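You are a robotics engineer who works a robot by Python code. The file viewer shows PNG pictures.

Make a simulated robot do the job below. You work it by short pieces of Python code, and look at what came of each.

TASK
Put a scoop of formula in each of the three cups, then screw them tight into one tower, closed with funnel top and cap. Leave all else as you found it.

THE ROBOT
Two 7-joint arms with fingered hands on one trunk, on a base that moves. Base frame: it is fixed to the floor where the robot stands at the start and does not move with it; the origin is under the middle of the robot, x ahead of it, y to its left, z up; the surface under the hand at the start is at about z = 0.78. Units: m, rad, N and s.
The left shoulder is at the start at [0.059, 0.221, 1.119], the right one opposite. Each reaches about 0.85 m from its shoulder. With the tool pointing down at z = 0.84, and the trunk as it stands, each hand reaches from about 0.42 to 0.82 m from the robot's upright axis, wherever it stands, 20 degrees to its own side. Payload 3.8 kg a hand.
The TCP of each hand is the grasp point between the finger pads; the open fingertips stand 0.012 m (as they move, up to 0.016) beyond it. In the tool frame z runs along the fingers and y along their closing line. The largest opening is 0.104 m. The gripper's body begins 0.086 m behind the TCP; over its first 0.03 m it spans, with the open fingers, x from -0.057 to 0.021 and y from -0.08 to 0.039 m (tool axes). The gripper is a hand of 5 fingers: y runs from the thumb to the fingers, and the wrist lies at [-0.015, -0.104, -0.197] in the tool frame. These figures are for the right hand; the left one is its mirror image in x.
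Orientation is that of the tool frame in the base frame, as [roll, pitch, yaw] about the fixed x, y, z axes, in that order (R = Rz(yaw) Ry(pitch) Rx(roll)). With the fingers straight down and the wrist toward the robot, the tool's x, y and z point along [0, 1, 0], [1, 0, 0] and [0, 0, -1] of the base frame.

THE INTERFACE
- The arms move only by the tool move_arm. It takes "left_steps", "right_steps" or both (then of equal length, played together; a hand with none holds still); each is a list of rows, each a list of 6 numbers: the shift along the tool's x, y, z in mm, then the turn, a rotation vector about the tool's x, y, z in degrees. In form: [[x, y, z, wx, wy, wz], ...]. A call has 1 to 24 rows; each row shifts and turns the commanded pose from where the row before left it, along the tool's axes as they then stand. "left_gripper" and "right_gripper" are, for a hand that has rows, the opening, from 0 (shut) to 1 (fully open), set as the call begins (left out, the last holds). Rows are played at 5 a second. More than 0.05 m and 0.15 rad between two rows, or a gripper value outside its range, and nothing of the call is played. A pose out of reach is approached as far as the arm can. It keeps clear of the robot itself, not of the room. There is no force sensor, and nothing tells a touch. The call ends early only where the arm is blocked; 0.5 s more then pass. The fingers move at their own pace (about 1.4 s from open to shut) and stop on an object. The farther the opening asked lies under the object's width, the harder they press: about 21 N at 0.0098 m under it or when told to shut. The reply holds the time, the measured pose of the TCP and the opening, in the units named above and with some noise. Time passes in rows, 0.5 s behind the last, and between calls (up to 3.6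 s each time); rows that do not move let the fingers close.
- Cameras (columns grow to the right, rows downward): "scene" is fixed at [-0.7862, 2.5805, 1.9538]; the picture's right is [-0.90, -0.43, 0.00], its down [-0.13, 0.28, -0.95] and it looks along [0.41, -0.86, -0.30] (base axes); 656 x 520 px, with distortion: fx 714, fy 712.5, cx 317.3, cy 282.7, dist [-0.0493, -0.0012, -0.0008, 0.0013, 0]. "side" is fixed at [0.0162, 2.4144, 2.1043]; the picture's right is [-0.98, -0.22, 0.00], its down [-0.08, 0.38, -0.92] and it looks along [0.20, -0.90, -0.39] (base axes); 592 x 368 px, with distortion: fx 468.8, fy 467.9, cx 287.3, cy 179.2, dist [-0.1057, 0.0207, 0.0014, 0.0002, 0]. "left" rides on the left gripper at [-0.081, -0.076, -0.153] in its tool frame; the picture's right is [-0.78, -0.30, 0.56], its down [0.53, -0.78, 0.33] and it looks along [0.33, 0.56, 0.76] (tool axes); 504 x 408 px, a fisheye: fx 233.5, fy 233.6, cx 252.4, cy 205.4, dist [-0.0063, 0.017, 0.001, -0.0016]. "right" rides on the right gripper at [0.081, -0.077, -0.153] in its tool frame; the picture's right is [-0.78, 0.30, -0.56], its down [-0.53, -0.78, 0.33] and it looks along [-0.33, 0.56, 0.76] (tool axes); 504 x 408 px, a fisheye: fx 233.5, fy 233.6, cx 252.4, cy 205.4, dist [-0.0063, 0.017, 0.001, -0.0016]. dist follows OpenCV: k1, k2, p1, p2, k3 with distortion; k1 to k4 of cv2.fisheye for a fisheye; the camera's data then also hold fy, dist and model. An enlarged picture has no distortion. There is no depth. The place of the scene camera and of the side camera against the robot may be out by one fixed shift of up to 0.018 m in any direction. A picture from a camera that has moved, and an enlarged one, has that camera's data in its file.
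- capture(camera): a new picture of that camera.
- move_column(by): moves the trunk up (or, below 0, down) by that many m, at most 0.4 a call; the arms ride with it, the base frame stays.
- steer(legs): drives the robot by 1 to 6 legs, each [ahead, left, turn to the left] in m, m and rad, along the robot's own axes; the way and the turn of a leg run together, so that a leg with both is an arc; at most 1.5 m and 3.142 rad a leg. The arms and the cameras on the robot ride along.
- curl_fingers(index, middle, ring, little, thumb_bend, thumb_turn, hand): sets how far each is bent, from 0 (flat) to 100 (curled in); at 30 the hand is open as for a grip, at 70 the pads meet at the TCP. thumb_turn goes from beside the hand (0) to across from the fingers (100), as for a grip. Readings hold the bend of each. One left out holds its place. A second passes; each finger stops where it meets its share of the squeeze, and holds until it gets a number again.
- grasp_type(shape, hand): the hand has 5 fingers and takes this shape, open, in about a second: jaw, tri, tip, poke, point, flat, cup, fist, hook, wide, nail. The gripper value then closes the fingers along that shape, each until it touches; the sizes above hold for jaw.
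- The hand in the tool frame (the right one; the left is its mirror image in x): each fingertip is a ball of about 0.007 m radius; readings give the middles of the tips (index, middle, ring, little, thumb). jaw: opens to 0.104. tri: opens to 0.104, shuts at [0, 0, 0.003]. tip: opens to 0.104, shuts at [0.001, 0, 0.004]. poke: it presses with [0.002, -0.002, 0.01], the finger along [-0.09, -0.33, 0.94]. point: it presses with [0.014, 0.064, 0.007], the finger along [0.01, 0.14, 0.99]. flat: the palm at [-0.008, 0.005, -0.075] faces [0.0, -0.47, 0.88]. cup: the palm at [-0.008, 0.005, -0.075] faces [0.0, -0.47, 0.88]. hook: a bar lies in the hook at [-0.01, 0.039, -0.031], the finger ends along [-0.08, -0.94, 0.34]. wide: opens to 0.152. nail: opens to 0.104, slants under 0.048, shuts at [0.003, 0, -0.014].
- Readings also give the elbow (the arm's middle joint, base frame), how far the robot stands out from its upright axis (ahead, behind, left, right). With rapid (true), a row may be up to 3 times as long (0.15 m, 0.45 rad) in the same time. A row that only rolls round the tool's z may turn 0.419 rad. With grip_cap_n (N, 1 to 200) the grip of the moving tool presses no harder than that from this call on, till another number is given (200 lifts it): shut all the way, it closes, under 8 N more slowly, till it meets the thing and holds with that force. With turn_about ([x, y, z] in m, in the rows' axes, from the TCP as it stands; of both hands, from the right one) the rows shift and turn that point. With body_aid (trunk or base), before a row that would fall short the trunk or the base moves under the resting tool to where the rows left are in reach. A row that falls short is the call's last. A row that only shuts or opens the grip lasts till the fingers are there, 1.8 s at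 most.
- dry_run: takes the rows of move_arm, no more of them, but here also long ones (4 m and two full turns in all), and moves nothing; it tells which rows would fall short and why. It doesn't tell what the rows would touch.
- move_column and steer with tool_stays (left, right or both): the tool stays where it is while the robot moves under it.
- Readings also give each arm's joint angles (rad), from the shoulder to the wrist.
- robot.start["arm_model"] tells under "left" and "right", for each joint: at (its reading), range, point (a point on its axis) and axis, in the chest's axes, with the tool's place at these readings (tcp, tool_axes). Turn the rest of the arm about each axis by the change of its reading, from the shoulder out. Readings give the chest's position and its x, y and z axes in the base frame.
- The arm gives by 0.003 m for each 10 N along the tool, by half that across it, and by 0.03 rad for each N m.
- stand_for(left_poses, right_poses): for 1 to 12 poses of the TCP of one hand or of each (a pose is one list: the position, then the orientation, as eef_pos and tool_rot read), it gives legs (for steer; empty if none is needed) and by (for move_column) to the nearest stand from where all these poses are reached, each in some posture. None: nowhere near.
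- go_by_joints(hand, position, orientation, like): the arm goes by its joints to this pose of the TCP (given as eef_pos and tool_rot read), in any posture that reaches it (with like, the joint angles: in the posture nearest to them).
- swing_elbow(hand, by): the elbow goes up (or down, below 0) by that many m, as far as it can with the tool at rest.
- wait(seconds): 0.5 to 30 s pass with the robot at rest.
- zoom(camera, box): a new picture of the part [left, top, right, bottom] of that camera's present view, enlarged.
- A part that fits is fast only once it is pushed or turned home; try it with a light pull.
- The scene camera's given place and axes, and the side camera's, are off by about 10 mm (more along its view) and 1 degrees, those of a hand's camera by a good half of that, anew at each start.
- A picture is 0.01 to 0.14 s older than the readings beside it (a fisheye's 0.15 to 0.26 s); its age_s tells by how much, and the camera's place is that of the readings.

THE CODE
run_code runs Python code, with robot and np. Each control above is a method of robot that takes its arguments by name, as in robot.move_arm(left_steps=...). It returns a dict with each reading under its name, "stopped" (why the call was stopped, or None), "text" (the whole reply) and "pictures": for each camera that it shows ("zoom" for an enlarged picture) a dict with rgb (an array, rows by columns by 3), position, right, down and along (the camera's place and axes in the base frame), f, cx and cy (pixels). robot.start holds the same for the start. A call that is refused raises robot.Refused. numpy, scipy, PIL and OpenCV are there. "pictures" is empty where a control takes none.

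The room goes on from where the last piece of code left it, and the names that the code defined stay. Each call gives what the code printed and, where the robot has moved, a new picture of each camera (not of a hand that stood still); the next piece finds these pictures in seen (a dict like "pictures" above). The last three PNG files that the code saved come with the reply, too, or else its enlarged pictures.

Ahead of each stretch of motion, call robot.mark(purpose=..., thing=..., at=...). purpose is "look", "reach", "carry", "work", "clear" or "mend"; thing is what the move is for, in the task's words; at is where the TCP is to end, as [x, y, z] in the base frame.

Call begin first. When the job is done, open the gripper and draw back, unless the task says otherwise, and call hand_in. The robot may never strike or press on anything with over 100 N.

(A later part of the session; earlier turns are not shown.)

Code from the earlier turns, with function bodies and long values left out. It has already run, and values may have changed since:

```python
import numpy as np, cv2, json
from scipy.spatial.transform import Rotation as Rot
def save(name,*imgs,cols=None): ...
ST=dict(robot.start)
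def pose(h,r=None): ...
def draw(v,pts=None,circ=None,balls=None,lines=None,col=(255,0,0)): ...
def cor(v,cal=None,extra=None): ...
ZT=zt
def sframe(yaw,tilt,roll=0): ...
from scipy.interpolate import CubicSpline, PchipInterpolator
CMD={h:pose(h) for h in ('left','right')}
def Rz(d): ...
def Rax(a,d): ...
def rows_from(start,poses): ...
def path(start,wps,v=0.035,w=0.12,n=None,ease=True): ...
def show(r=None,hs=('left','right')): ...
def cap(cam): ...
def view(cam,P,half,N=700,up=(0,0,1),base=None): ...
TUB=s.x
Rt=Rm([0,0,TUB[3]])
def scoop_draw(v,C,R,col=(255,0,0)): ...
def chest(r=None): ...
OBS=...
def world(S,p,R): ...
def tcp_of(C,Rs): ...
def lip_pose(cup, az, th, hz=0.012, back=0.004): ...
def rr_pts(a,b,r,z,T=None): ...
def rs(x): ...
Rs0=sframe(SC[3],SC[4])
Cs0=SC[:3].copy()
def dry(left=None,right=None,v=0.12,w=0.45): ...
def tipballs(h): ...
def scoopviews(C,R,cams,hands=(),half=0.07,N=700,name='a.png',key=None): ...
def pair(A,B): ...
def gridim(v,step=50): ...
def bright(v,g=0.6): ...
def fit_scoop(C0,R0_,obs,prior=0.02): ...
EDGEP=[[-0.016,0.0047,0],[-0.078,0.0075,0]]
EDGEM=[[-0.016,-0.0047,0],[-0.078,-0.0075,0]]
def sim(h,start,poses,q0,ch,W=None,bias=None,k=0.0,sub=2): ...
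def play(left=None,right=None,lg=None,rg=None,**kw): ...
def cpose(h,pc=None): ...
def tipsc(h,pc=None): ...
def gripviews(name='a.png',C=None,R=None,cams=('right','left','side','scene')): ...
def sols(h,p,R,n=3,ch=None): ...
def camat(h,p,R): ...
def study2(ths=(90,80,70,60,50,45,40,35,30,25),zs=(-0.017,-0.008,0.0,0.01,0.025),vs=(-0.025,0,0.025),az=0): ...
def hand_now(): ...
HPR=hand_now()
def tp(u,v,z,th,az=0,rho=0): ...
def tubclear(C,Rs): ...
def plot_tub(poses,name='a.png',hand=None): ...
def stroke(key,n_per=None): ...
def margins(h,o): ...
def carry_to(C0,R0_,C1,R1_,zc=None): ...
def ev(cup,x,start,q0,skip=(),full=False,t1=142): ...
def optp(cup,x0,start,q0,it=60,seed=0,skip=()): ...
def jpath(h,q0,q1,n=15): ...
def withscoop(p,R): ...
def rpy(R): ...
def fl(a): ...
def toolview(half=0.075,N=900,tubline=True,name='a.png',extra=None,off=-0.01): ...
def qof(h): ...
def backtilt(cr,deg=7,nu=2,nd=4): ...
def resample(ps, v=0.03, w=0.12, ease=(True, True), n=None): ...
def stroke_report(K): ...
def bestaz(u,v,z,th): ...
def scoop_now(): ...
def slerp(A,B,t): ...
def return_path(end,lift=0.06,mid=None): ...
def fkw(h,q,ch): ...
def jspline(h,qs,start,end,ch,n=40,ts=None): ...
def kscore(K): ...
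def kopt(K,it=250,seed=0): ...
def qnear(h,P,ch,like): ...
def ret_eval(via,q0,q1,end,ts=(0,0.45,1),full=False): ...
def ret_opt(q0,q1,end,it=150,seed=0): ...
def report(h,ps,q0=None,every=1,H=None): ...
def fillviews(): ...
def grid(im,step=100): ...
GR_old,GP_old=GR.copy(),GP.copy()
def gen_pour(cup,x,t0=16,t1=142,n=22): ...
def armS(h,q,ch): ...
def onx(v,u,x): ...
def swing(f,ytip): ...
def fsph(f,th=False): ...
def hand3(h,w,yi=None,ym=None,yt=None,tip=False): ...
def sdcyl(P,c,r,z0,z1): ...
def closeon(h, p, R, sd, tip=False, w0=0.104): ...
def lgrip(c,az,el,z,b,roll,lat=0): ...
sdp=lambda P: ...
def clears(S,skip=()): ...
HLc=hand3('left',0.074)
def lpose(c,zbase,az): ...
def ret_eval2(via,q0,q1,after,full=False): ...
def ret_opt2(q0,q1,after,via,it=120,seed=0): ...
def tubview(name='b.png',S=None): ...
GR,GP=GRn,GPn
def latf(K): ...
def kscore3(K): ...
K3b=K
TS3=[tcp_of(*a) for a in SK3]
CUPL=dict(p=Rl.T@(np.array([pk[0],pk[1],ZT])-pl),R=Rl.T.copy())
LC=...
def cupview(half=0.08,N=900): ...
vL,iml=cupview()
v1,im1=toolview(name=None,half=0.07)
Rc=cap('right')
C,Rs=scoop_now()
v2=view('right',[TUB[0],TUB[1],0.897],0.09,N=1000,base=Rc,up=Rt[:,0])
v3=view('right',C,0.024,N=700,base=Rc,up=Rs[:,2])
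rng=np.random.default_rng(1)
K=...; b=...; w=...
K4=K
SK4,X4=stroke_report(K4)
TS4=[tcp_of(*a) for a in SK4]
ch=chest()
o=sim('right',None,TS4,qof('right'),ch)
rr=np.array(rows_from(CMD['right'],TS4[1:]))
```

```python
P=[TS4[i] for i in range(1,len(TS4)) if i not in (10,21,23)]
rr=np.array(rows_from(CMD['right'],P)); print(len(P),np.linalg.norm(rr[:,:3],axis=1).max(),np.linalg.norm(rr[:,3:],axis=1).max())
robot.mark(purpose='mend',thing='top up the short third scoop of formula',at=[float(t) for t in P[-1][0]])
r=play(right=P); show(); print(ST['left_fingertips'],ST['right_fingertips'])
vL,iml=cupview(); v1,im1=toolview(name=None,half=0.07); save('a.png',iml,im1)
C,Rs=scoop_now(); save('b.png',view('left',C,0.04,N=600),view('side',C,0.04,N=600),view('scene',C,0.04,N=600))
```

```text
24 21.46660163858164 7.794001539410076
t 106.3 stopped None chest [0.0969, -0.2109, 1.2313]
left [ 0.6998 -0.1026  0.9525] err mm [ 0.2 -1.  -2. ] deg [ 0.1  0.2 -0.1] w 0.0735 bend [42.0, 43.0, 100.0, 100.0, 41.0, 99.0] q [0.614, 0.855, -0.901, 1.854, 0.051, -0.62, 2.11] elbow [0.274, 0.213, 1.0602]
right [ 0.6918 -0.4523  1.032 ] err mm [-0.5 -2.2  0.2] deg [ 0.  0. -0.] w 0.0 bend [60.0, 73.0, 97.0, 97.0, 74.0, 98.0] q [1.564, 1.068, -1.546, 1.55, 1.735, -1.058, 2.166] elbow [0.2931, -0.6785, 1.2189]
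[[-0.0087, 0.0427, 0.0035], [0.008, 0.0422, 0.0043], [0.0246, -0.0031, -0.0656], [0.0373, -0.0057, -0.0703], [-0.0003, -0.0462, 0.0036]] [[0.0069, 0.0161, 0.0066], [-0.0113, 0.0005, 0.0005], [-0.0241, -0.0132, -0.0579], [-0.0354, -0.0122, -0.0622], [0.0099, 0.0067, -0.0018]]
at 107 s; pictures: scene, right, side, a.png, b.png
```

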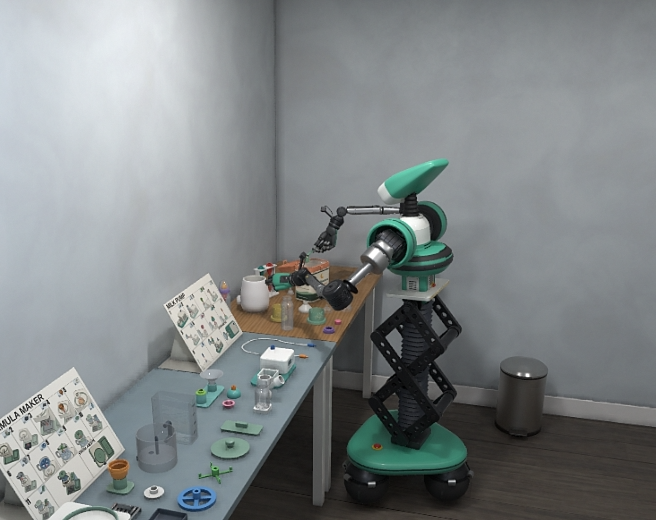

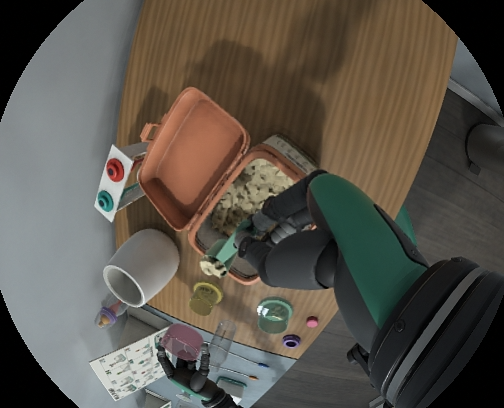

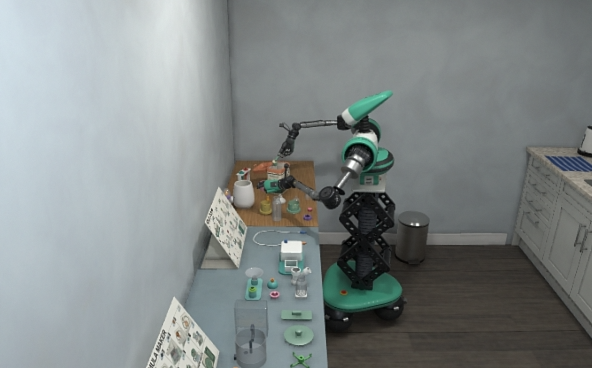

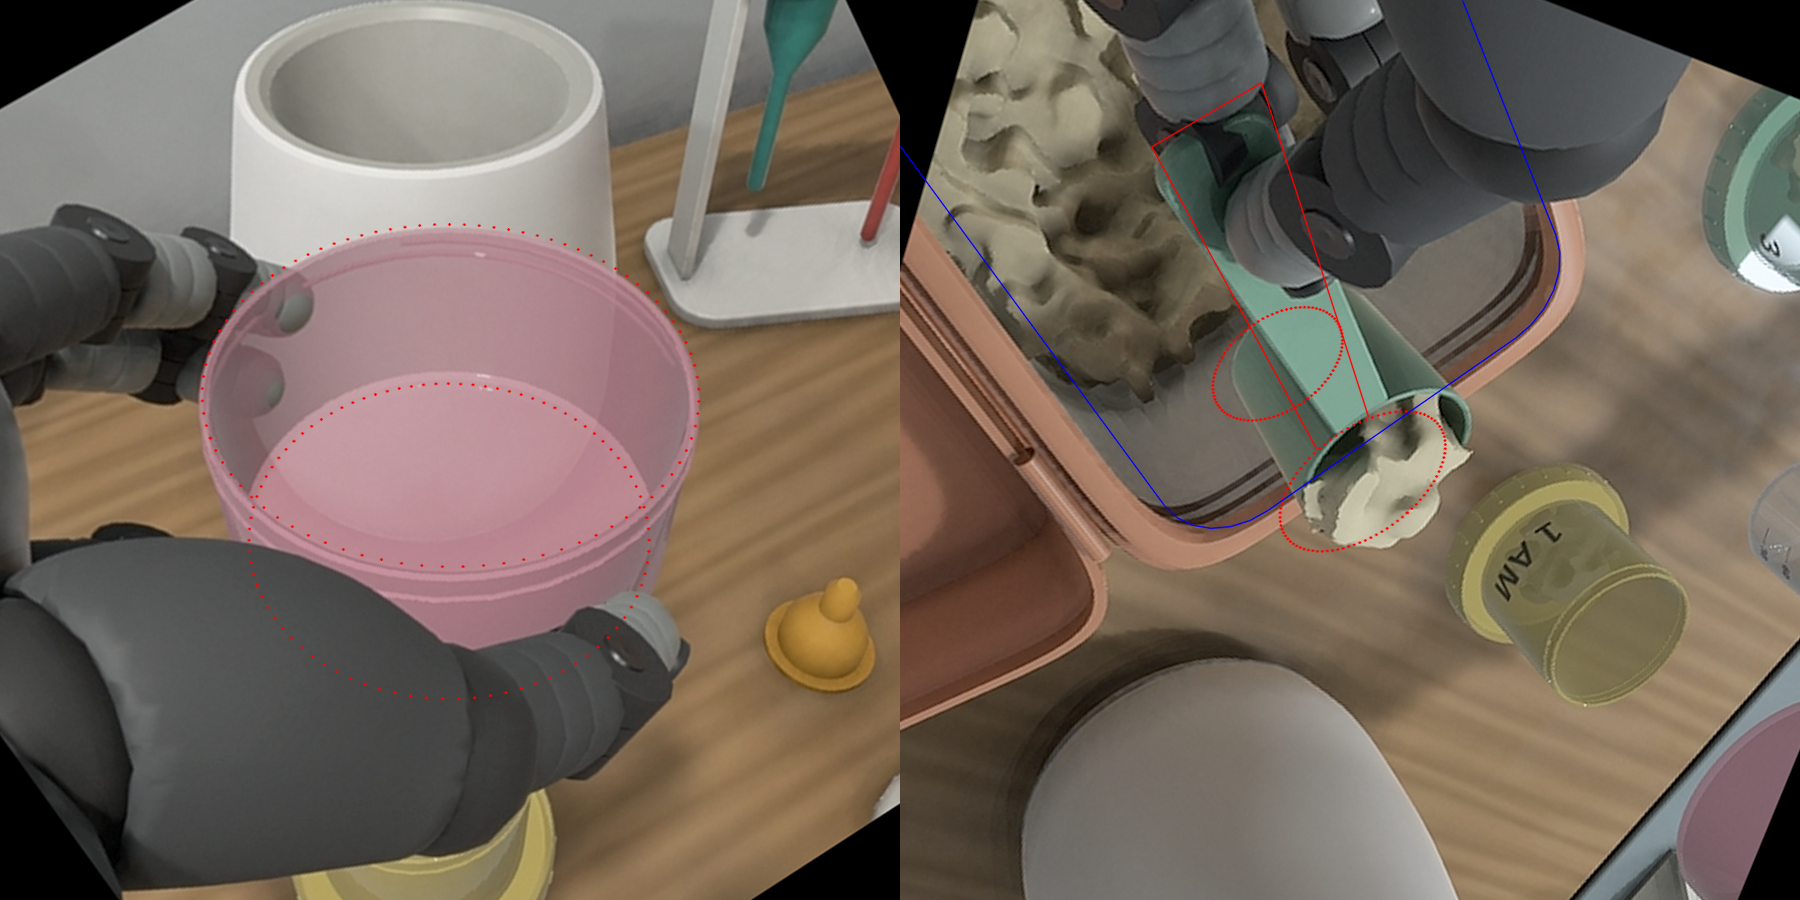

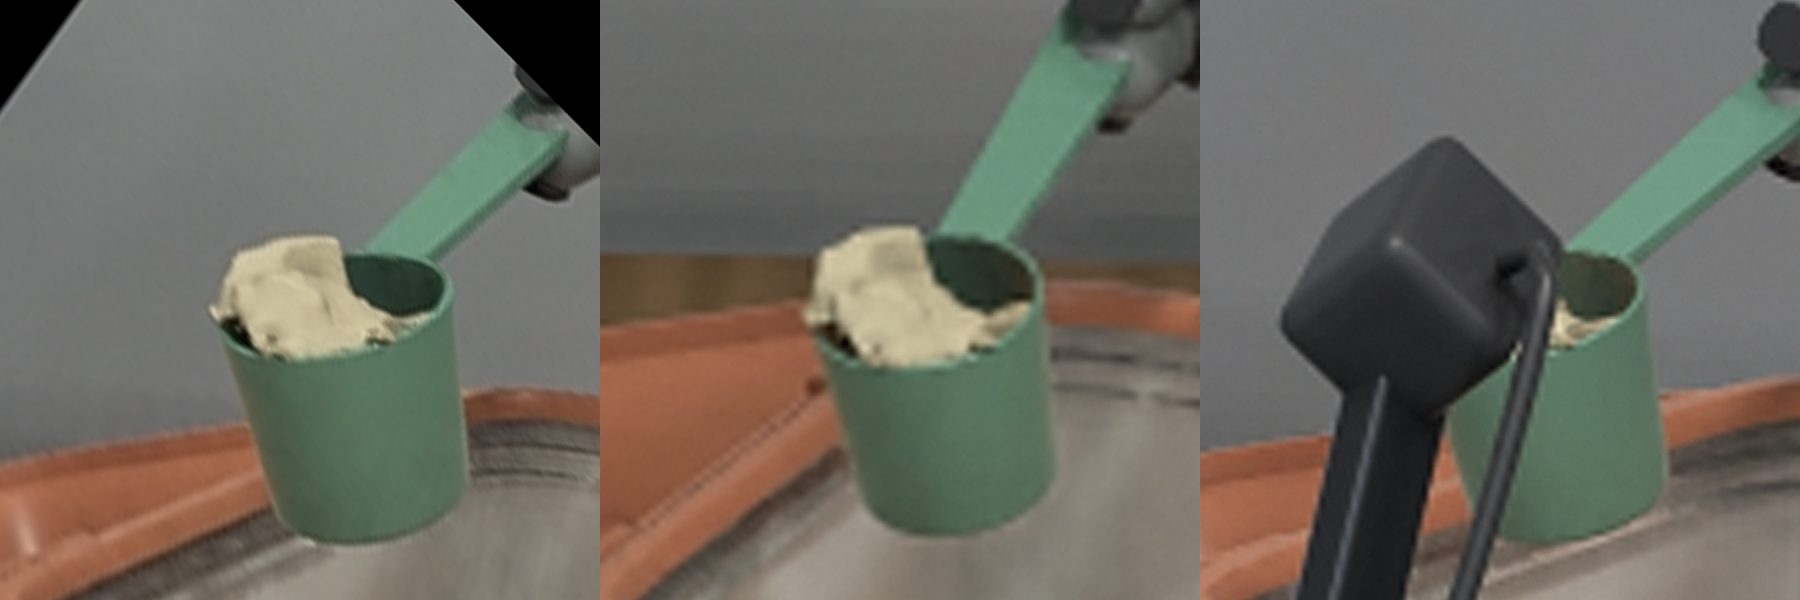

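```python
Rc=cap('right'); p,R=cpose('right',Rc); C,Rs=p+R@GP,R@GR
vA=view('right',C-0.025*Rs[:,0],0.055,N=1000,base=Rc,up=-R[:,2])
vB=view('left',C-0.02*Rs[:,0],0.055,N=900); 
save('c.png',grid(bright(vA,0.7)['rgb']),grid(vB['rgb']))
```

```text
at 107 s; pictures: c.png
```

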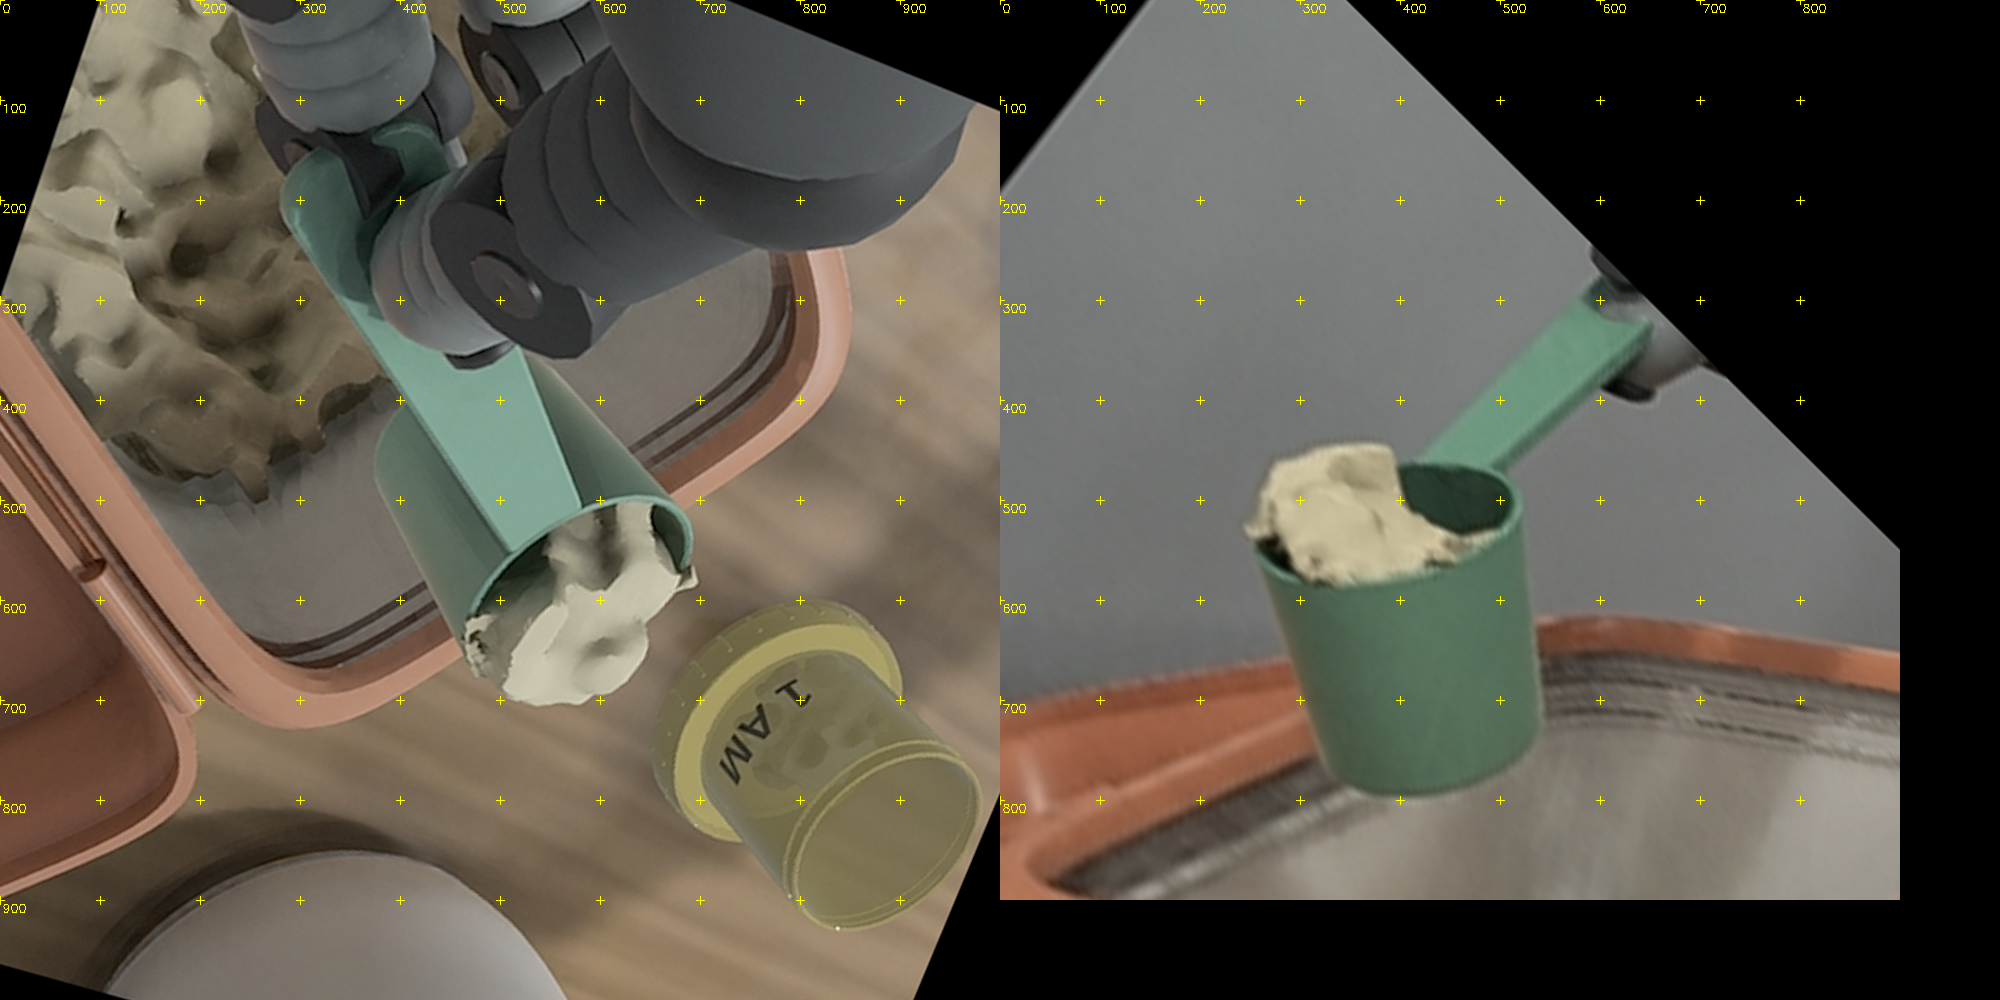

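```python
obs=[(vA,'rim',[463,693,494,None],0.0003),(vA,'bot',[375,None,None,None],0.0005),
     (vA,'line',(EDGEM,[(508,549),(390,380),(292,238)]),0.0003),(vA,'line',(EDGEP,[(583,507),(524,355)]),0.0003),
     (vA,'end',np.array([350,135]),0.001),
     (vB,'rim',[254,523,462,589],0.0012),(vB,'bot',[None,543,None,797],0.0012)]
C1,R1=fit_scoop(C,Rs,obs)
GPn=R.T@(C1-p); GRn=R.T@R1; print(GPn-GP,np.degrees(Rot.from_matrix(GR.T@GRn).as_rotvec()),np.degrees(Rot.from_matrix(GR_old.T@GRn).as_rotvec()))
GR,GP=GRn,GPn
print('index',np.round((np.array(ST['right_fingertips'][0])-GP)@GR,4),'thumb',np.round((np.array(ST['right_fingertips'][4])-GP)@GR,4))
def gen_pour(cup,x,t0=16,t1=142,n=22):
    ths=np.linspace(t0,t1,n); kn=[t0,50,90,t1]; ps=PchipInterpolator(kn,x[:4])(ths); ro=PchipInterpolator(kn,[0,x[4],x[5],x[6]])(ths); out=[]
    bk=PchipInterpolator([t0,55,100,t1],[-0.006,0.002,0.010,0.011])(ths)
    for th,a,r_,b_ in zip(ths,ps,ro,bk):
        C,Rs=lip_pose(cup,a,th,hz=0.008+0.010*max(0,(45-th)/29),back=b_); out.append((C,Rs@Rz(r_+10)))
    return out
pl,Rl=pose('left'); cupP=pl+Rl@(CUPL['p']+0.0398*CUPL['R'][:,2]); print(cupP)
ch=chest(); LWp=np.r_[world(HLc,pl,Rl),armS('left',qof('left'),ch)]; OBS['lh']=lambda P,L=LWp:(np.linalg.norm(P[:,None,:]-L[None,:,:3],axis=2)-L[None,:,3]).min(1)
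start=scoop_now(); q0=qof('right')
x,e=optp(cupP,np.array([91,154,172,198,-39,-30,-5.]),start,q0,it=60); print(np.round(x),e[:-1])
gg=gen_pour(cupP,x,n=64); C0,R0_=start; C1,R1=gg[0]
cr=backtilt(path(start,[(0.5*(C0+C1)+[0,0,0.008],slerp(R0_,R1,0.5)),(C1,R1)],v=0.02,w=0.09),deg=5)
P1=resample([CMD['right']]+[tcp_of(*a) for a in cr],v=0.024,w=0.1)
S2=resample(gg,v=0.02,w=0.135); P2=[tcp_of(*a) for a in S2]; print(len(P1),len(P2))
o=report('right',P1+P2,every=2)
```

```text
res [ 0.4 -0.2  0.4 -0.   0.8  1.1  1.  -0.7 -2.1 -1.1  1.8  1.3  0.5 -0.1 -0.7  0.6  0.2]
[-0.0048 -0.0008 -0.0019] [0.4361 1.6964 5.0832] [ 0.4079 -0.3572 10.8339]
index [-0.0605  0.0025 -0.0048] thumb [-0.0667  0.0037  0.0065]
[ 0.7042 -0.111   0.9709]
[ 82. 150. 167. 184. -50. -43. -12.] (np.float64(0.2860835478407067), np.float64(0.49336875012369585), np.int64(7), (0.034, 'lh'), np.float64(2.8419099544006694), np.float64(0.14153353865917917))
14 22
[ 0.692 -0.445  1.031] ((0.0435, 'tub'), (0.0211, 'tub')) [ 1.55  1.07 -1.54  1.55  1.76 -1.03  2.15] 0.85 1.22
[ 0.691 -0.405  1.034] ((0.0496, 'tub'), (0.0215, 'tub')) [ 1.54  1.03 -1.54  1.59  1.76 -0.98  2.2 ] 0.8 1.21
[ 0.691 -0.36   1.04 ] ((0.0517, 'tub'), (0.0447, 'tub')) [ 1.56  0.95 -1.54  1.6   1.72 -0.98  2.28] 0.72 1.21
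[ 0.691 -0.315  1.042] ((0.0505, 'tub'), (0.0678, 'tub')) [ 1.57  0.86 -1.55  1.6   1.68 -0.97  2.35] 0.65 1.22
[ 0.691 -0.271  1.042] ((0.06, 'tub'), (0.0886, 'tub')) [ 1.58  0.75 -1.57  1.58  1.65 -0.96  2.41] 0.59 1.22
[ 0.691 -0.226  1.043] ((0.0766, 'tub'), (0.0595, 'lh')) [ 1.59  0.64 -1.58  1.53  1.63 -0.97  2.46] 0.54 1.22
[ 0.691 -0.185  1.046] ((0.0969, 'lh'), (0.0443, 'lh')) [ 1.62  0.51 -1.59  1.46  1.61 -1.02  2.5 ] 0.5 1.23
[ 0.693 -0.176  1.048] ((0.0954, 'lh'), (0.0432, 'lh')) [ 1.65  0.45 -1.61  1.42  1.58 -1.06  2.49] 0.51 1.23
[ 0.697 -0.173  1.051] ((0.097, 'lh'), (0.0398, 'lh')) [ 1.71  0.43 -1.67  1.46  1.45 -1.05  2.45] 0.55 1.25
[ 0.7   -0.171  1.047] ((0.094, 'lh'), (0.0335, 'lh')) [ 1.72  0.47 -1.73  1.57  1.23 -0.91  2.44] 0.56 1.25
[ 0.702 -0.169  1.042] ((0.0906, 'lh'), (0.0278, 'lh')) [ 1.7   0.52 -1.78  1.64  0.99 -0.76  2.41] 0.59 1.24
[ 0.703 -0.165  1.042] ((0.0902, 'lh'), (0.0258, 'lh')) [ 1.7   0.52 -1.82  1.67  0.79 -0.69  2.36] 0.64 1.24
[ 0.7   -0.161  1.04 ] ((0.0871, 'lh'), (0.0244, 'lh')) [ 1.68  0.53 -1.85  1.72  0.51 -0.68  2.36] 0.64 1.23
[ 0.694 -0.156  1.038] ((0.0822, 'lh'), (0.0228, 'lh')) [ 1.65  0.53 -1.86  1.76  0.21 -0.72  2.36] 0.64 1.22
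[ 0.686 -0.15   1.038] ((0.0736, 'lh'), (0.0237, 'lh')) [ 1.61  0.53 -1.88  1.81 -0.06 -0.77  2.34] 0.66 1.21
[ 0.675 -0.145  1.035] ((0.0681, 'lh'), (0.025, 'lh')) [ 1.59  0.51 -1.93  1.84 -0.29 -0.87  2.28] 0.64 1.21
[ 0.663 -0.138  1.029] ((0.053, 'lh'), (0.0265, 'lh')) [ 1.56  0.45 -2.    1.85 -0.49 -1.04  2.19] 0.57 1.2
[ 0.652 -0.132  1.02 ] ((0.0376, 'lh'), (0.0275, 'lh')) [ 1.51  0.37 -2.06  1.8  -0.65 -1.23  2.1 ] 0.5 1.18
at 107 s; pictures: none, as the robot has not moved
```

```python
robot.mark(purpose='carry',thing='scoop of formula to the pink cup',at=[float(t) for t in P1[-1][0]])
r=play(right=P1); show()
v1,im1=toolview(name=None,tubline=False,half=0.08)
pl,Rl=pose('left'); cupP2=pl+Rl@(CUPL['p']+0.0398*CUPL['R'][:,2]); print(cupP2)
w=cor(v1); w['im']=im1; im1=draw(w,circ=[(cupP2,0.0401)],col=(0,0,255))
vL,iml=cupview(half=0.09); w=cor(vL); w['im']=iml; iml=scoop_draw(w,*scoop_now(),col=(0,0,255))
save('a.png',im1,iml)
_=dry(right=P2)
```

```text
t 109.8 stopped None chest [0.0972, -0.2107, 1.231]
left [ 0.6999 -0.1026  0.9522] err mm [ 0.3 -1.  -2.3] deg [ 0.1  0.2 -0.1] w 0.0747 bend [42.0, 43.0, 100.0, 100.0, 40.0, 99.0] q [0.614, 0.855, -0.901, 1.855, 0.051, -0.621, 2.11] elbow [0.274, 0.213, 1.0602]
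right [ 0.6903 -0.1763  1.0468] err mm [-0.8  0.   0. ] deg [-0.4  0.2 -0.1] w 0.0 bend [60.0, 73.0, 97.0, 97.0, 74.0, 98.0] q [1.646, 0.473, -1.607, 1.44, 1.607, -1.04, 2.515] elbow [0.4038, -0.5448, 1.2341]
[ 0.7043 -0.111   0.9706]
every row is in reach
right fingertips at the last pose, as now bent (base frame): [[0.659, -0.119, 1.028], [0.655, -0.141, 1.019], [0.606, -0.174, 1.033], [0.607, -0.185, 1.037], [0.648, -0.121, 1.023]]
at 110 s; pictures: scene, right, side, a.png
```

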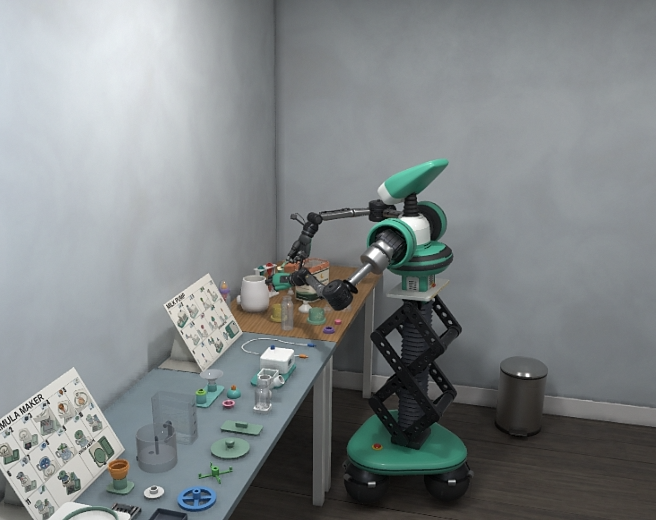

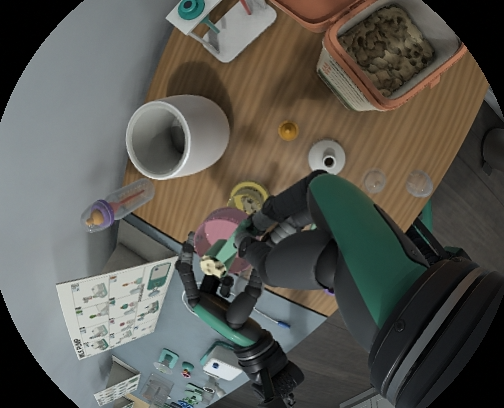

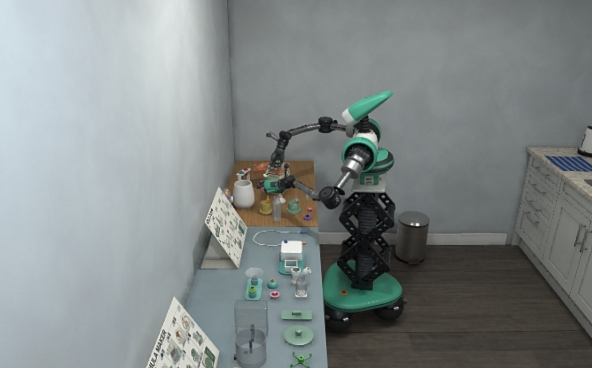

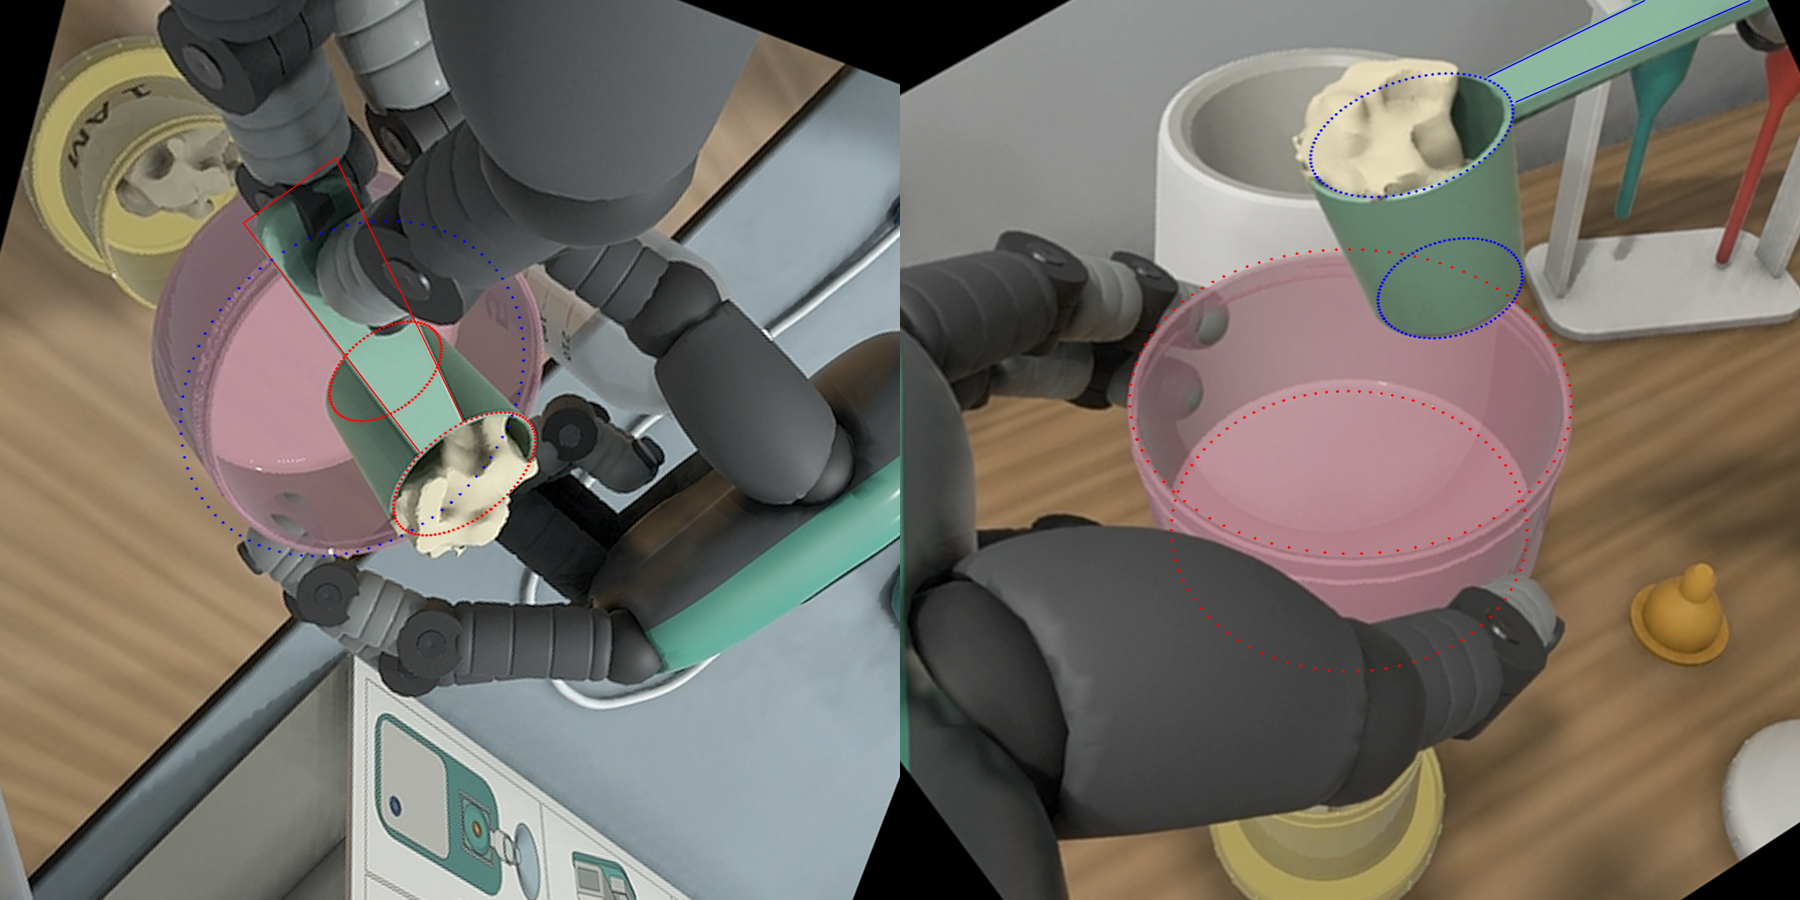

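```python
P2=[(a[0]+np.array([-0.002,-0.001,0])*min(1,(i+1)/4),a[1]) for i,a in enumerate(P2)]
robot.mark(purpose='work',thing='pour the scoop of formula into the pink cup',at=[float(t) for t in P2[-1][0]])
r=play(right=P2); show(); print(ST['left_fingertips'],ST['right_fingertips'])
v1,im1=toolview(name=None,tubline=False,half=0.08)
vL,iml=cupview(half=0.09); w=cor(vL); w['im']=iml; iml=scoop_draw(w,*scoop_now(),col=(0,0,255))
save('a.png',im1,iml)
```

```text
t 114.9 stopped None chest [0.0972, -0.2094, 1.2304]
left [ 0.6996 -0.1026  0.9523] err mm [ 0.  -1.  -2.2] deg [ 0.1  0.2 -0.1] w 0.0747 bend [42.0, 43.0, 100.0, 100.0, 40.0, 99.0] q [0.616, 0.857, -0.899, 1.859, 0.054, -0.623, 2.11] elbow [0.2733, 0.2148, 1.0611]
right [ 0.648  -0.1323  1.019 ] err mm [-0.3 -0.7  1.9] deg [-0.2  0.1 -0.2] w 0.0 bend [60.0, 73.0, 97.0, 97.0, 74.0, 98.0] q [1.504, 0.351, -2.082, 1.803, -0.675, -1.286, 2.07] elbow [0.4103, -0.5139, 1.1767]
[[-0.0087, 0.0427, 0.0035], [0.0085, 0.041, 0.0039], [0.0246, -0.0031, -0.0656], [0.0373, -0.0057, -0.0703], [-0.0003, -0.0462, 0.0036]] [[0.0069, 0.0161, 0.0066], [-0.0113, 0.0005, 0.0005], [-0.0241, -0.0132, -0.0579], [-0.0354, -0.0122, -0.0622], [0.0099, 0.0067, -0.0018]]
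at 115 s; pictures: scene, right, side, a.png
```

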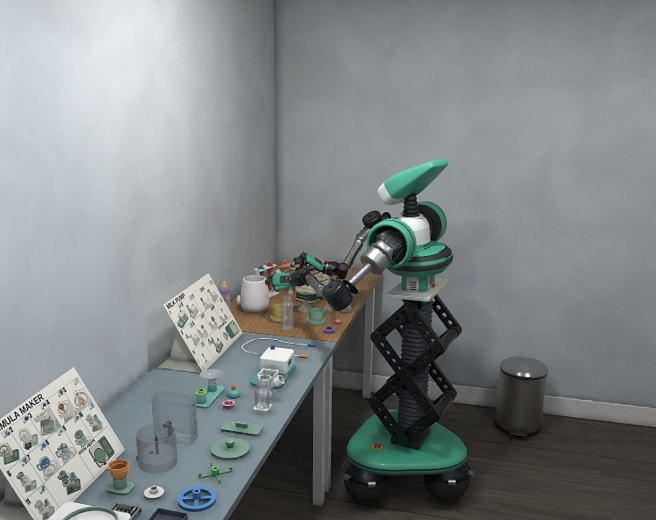

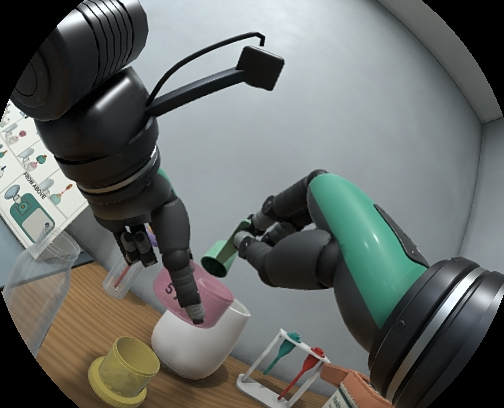

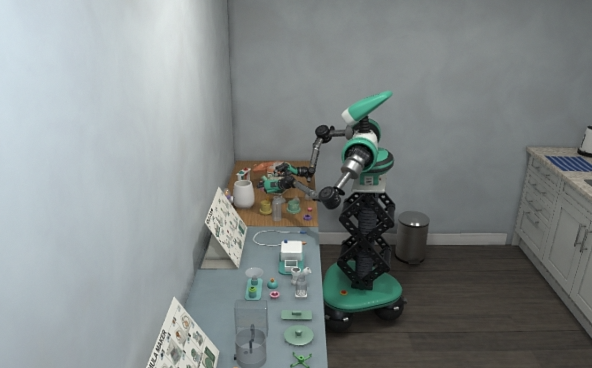

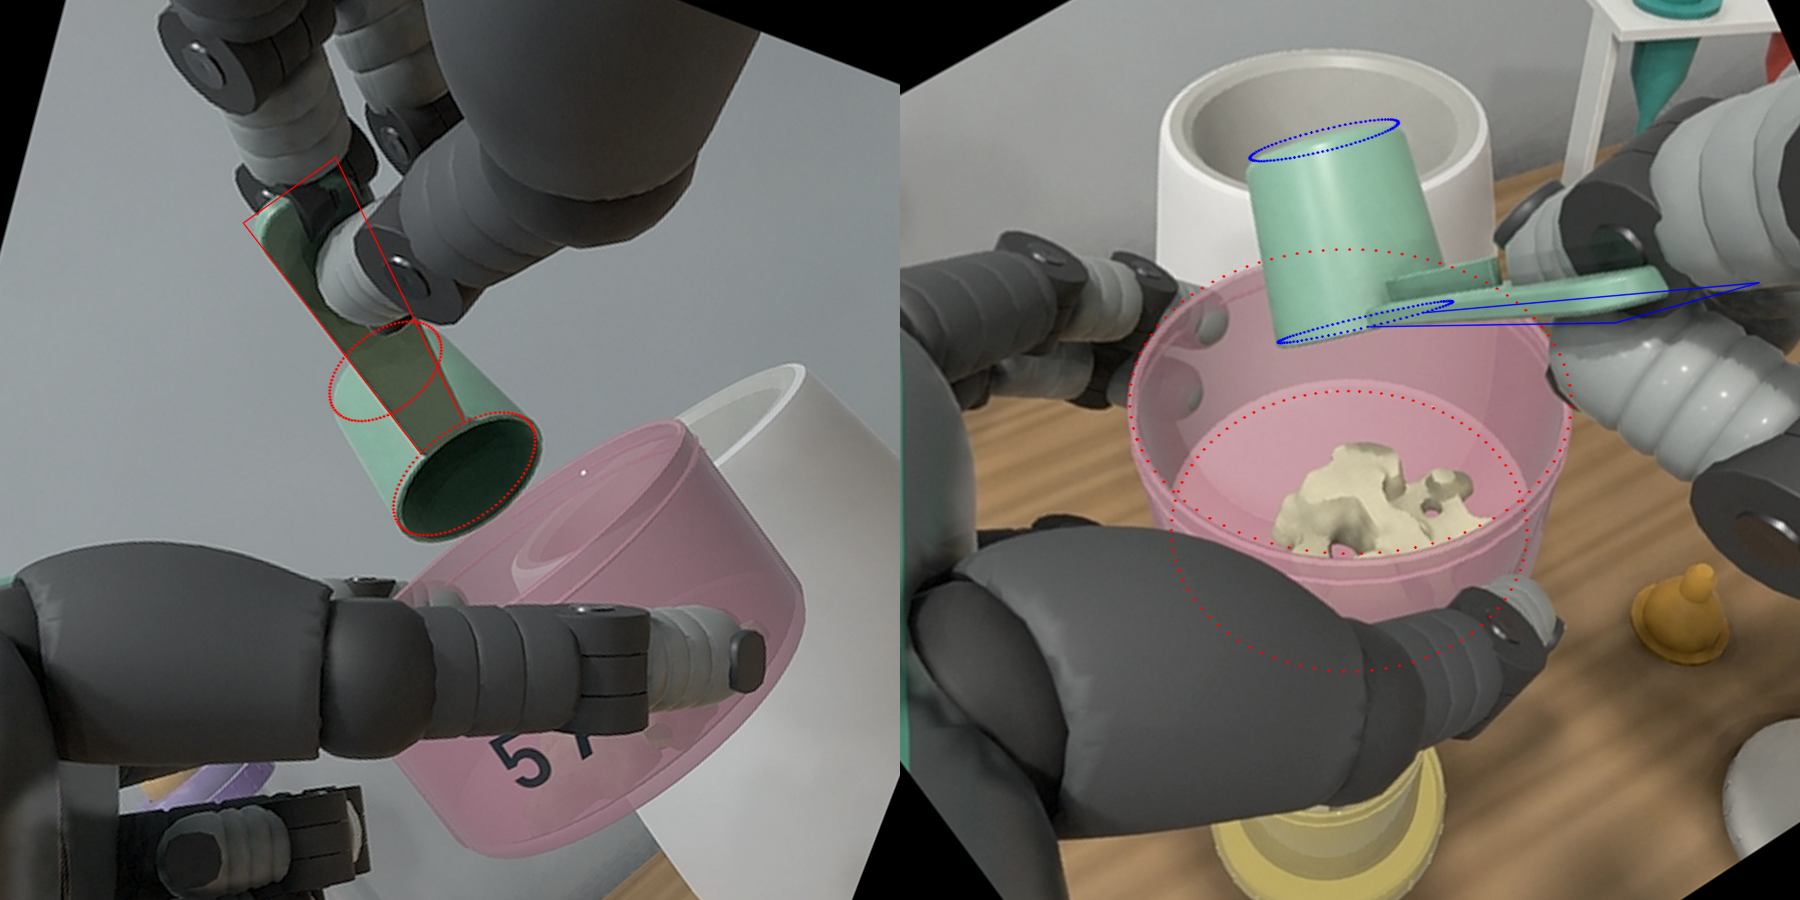

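```python
print(Cs0,np.round(Rs0,3))
HR_open=hand3('right',0.03)
res=[]
for dx,dy in [(0,0),(-0.012,-0.012),(-0.02,-0.018),(-0.005,-0.025),(-0.025,0)]:
  for hd in (199,190,182):
    for th in (8,12,16,22):
      for roll in (0,):
        Rs=sframe(np.radians(hd),-np.radians(th))@Rax([1,0,0],roll); C=np.array([Cs0[0]+dx,Cs0[1]+dy,0]); C[2]=ZT+0.0302*np.cos(np.radians(th))+0.0125*np.sin(np.radians(th))
        T=tcp_of(C,Rs); W=world(HPR,*T); Wo=world(HR_open,*T)
        res.append((dx,dy,hd,th,clears(np.r_[W,Wo])[:2]))
for a in res: 
    if a[4][0][1]>2: print(a)
```

```text
[ 0.5122 -0.4935  0.8122] [[-0.882  0.328  0.339]
 [-0.306 -0.945  0.118]
 [ 0.359 -0.     0.933]]
(-0.02, -0.018, 182, 12, [('tub', 5), ('table', 13)])
(-0.02, -0.018, 182, 16, [('tub', 6), ('table', 19)])
(-0.02, -0.018, 182, 22, [('tub', 9), ('table', 28)])
(-0.005, -0.025, 182, 12, [('tub', 8), ('table', 13)])
(-0.005, -0.025, 182, 16, [('tub', 9), ('table', 19)])
(-0.005, -0.025, 182, 22, [('tub', 10), ('table', 28)])
at 115 s; pictures: none, as the robot has not moved
```

```python
B0=Cs0-0.0302*Rs0[:,2]; print(B0)
def place_pose(bx,by,hd,th,roll,dz=0):
    Rs=sframe(np.radians(hd),-np.radians(th))@Rax([1,0,0],roll); tl=np.arccos(Rs[2,2])
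    B=np.array([bx,by,ZT+0.0120*np.sin(tl)+dz]); return B+0.0302*Rs[:,2],Rs
for bx,by in [(0.500,-0.510),(0.497,-0.518)]:
  for hd in (190,184):
    for th in (10,16):
      for roll in (-18,-10,0,10):
        C,Rs=place_pose(bx,by,hd,th,roll); T=tcp_of(C,Rs); W=np.r_[world(HPR,*T),world(HR_open,*T)]; d=OBS['tub'](W[:,:3])-W[:,3]
        s=sols('right',*T); s=s[(s[:,1]<1.57)&(s[:,5]<0)]
        print(bx,by,hd,th,roll,clears(W)[:2],d.argmin()%len(HPR),np.round(s[0,[0,1,2,3,4,5,6,9,10]],2) if len(s) else None)
```

```text
[ 0.502 -0.497  0.784]
0.5 -0.51 190 10 -18 [('tub', -9), ('table', 5)] 70 None
0.5 -0.51 190 10 -10 [('tub', -12), ('table', 6)] 70 None
0.5 -0.51 190 10 0 [('tub', -16), ('table', 8)] 70 None
0.5 -0.51 190 10 10 [('tub', -20), ('table', 13)] 70 [ 1.43  0.36 -2.3   0.48  2.33 -1.58 -0.1   1.15  0.13]
0.5 -0.51 190 16 -18 [('tub', -5), ('table', 16)] 70 None
0.5 -0.51 190 16 -10 [('tub', -8), ('table', 17)] 70 None
0.5 -0.51 190 16 0 [('tub', -11), ('table', 19)] 70 [ 1.4   0.52 -2.01  0.63  2.18 -1.55 -0.19  1.15  0.28]
0.5 -0.51 190 16 10 [('tub', -14), ('table', 22)] 70 [ 1.48  0.59 -2.05  0.86  2.06 -1.46  0.06  1.18  0.51]
0.5 -0.51 184 10 -18 [('table', 5), ('tub', 6)] 0 None
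0.5 -0.51 184 10 -10 [('tub', 3), ('table', 6)] 70 None
0.5 -0.51 184 10 0 [('tub', -2), ('table', 8)] 70 None
0.5 -0.51 184 10 10 [('tub', -8), ('table', 13)] 70 [ 1.43  0.39 -2.29  0.49  2.37 -1.57 -0.04  1.15  0.14]
0.5 -0.51 184 16 -18 [('tub', 9), ('table', 16)] 0 None
0.5 -0.51 184 16 -10 [('tub', 6), ('table', 17)] 70 None
0.5 -0.51 184 16 0 [('tub', 1), ('table', 19)] 70 [ 1.4   0.57 -2.    0.66  2.21 -1.53 -0.12  1.16  0.31]
0.5 -0.51 184 16 10 [('tub', -4), ('table', 22)] 70 [ 1.45  0.64 -1.97  0.87  2.03 -1.47  0.14  1.17  0.52]
0.497 -0.518 190 10 -18 [('tub', 0), ('table', 5)] 70 None
0.497 -0.518 190 10 -10 [('tub', -3), ('table', 6)] 70 None
0.497 -0.518 190 10 0 [('tub', -8), ('table', 8)] 70 None
0.497 -0.518 190 10 10 [('tub', -12), ('table', 13)] 70 [ 1.44  0.38 -2.3   0.51  2.33 -1.57 -0.1   1.15  0.16]
0.497 -0.518 190 16 -18 [('tub', 3), ('table', 16)] 70 None
0.497 -0.518 190 16 -10 [('tub', 1), ('table', 17)] 70 None
0.497 -0.518 190 16 0 [('tub', -3), ('table', 19)] 70 [ 1.4   0.54 -2.    0.64  2.18 -1.55 -0.2   1.15  0.29]
0.497 -0.518 190 16 10 [('tub', -6), ('table', 22)] 70 [ 1.45  0.62 -1.97  0.87  1.99 -1.49  0.07  1.17  0.52]
0.497 -0.518 184 10 -18 [('table', 5), ('tub', 15)] 0 None
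0.497 -0.518 184 10 -10 [('table', 6), ('tub', 7)] 98 None
0.497 -0.518 184 10 0 [('tub', 5), ('table', 8)] 98 None
0.497 -0.518 184 10 10 [('tub', 1), ('table', 13)] 70 [ 1.44  0.41 -2.29  0.51  2.36 -1.57 -0.04  1.15  0.16]
0.497 -0.518 184 16 -18 [('table', 16), ('tub', 17)] 0 None
0.497 -0.518 184 16 -10 [('tub', 14), ('table', 17)] 70 None
0.497 -0.518 184 16 0 [('tub', 10), ('table', 19)] 70 [ 1.4   0.59 -2.    0.67  2.21 -1.53 -0.13  1.16  0.32]
0.497 -0.518 184 16 10 [('tub', 5), ('table', 22)] 70 [ 1.45  0.66 -1.96  0.88  2.02 -1.47  0.13  1.17  0.53]
at 115 s; pictures: none, as the robot has not moved
```

```python
print(ST['right_shape'],ST['left_shape'])
HR_rel=hand3('right',0,0.095,0.06,-0.04)
def place_pose(bx,by,hd,th,roll=0,dz=0):
    # bx,by: where the middle of the bowl's bottom comes to rest
    Rs=sframe(np.radians(hd),-np.radians(th))@Rax([1,0,0],roll); d=np.array([np.cos(np.radians(hd)),np.sin(np.radians(hd)),0])
    piv=np.array([bx,by,ZT+dz])+0.0125*d; return piv-0.0120*Rs[:,0]+0.0300*Rs[:,2],Rs
for bx,by in [(0.502,-0.505),(0.500,-0.513)]:
  for hd in (194,188):
    for th in (30,38):
        C,Rs=place_pose(bx,by,hd,th); T=tcp_of(C,Rs); W=np.r_[world(HPR,*T),world(HR_rel,*T)]; d=OBS['tub'](W[:,:3])-W[:,3]
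        s=sols('right',*T); s=s[(s[:,1]<1.57)&(s[:,5]<0)]; Wr=world(HR_rel,*T)
        print(bx,by,hd,th,clears(W)[:2],d.argmin(),'index tip in handle frame',np.round((Wr[13,:3]-[bx,by,ZT])@Rz(hd+180),3),np.round(s[0,[0,1,2,3,4,5,6,9,10]],2) if len(s) else None)
```

```text
fingers tri
0.502 -0.505 194 30 [('tub', 0), ('table', 17)] 108 index tip in handle frame [0.114 0.012 0.024] [ 1.44  0.86 -1.83  1.19  1.95 -1.32 -0.07  1.18  0.68]
0.502 -0.505 194 38 [('tub', 10), ('table', 31)] 108 index tip in handle frame [0.109 0.012 0.041] [ 1.41  1.03 -1.75  1.41  1.86 -1.21 -0.04  1.18  0.8 ]
0.502 -0.505 188 30 [('tub', -2), ('table', 17)] 108 index tip in handle frame [0.114 0.012 0.024] [ 1.44  0.9  -1.83  1.22  1.96 -1.29  0.01  1.18  0.72]
0.502 -0.505 188 38 [('tub', 8), ('table', 31)] 111 index tip in handle frame [0.109 0.012 0.041] [ 1.4   1.06 -1.74  1.44  1.86 -1.18  0.05  1.18  0.83]
0.5 -0.513 194 30 [('tub', 2), ('table', 17)] 108 index tip in handle frame [0.114 0.012 0.024] [ 1.44  0.88 -1.83  1.19  1.95 -1.33 -0.09  1.18  0.68]
0.5 -0.513 194 38 [('tub', 12), ('table', 31)] 108 index tip in handle frame [0.109 0.012 0.041] [ 1.4   1.04 -1.74  1.41  1.86 -1.22 -0.06  1.18  0.79]
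0.5 -0.513 188 30 [('tub', 3), ('table', 17)] 108 index tip in handle frame [0.114 0.012 0.024] [ 1.44  0.92 -1.83  1.21  1.96 -1.3  -0.01  1.18  0.71]
0.5 -0.513 188 38 [('tub', 11), ('table', 31)] 111 index tip in handle frame [0.109 0.012 0.041] [ 1.4   1.08 -1.73  1.43  1.86 -1.18  0.03  1.18  0.82]
at 115 s; pictures: none, as the robot has not moved
```

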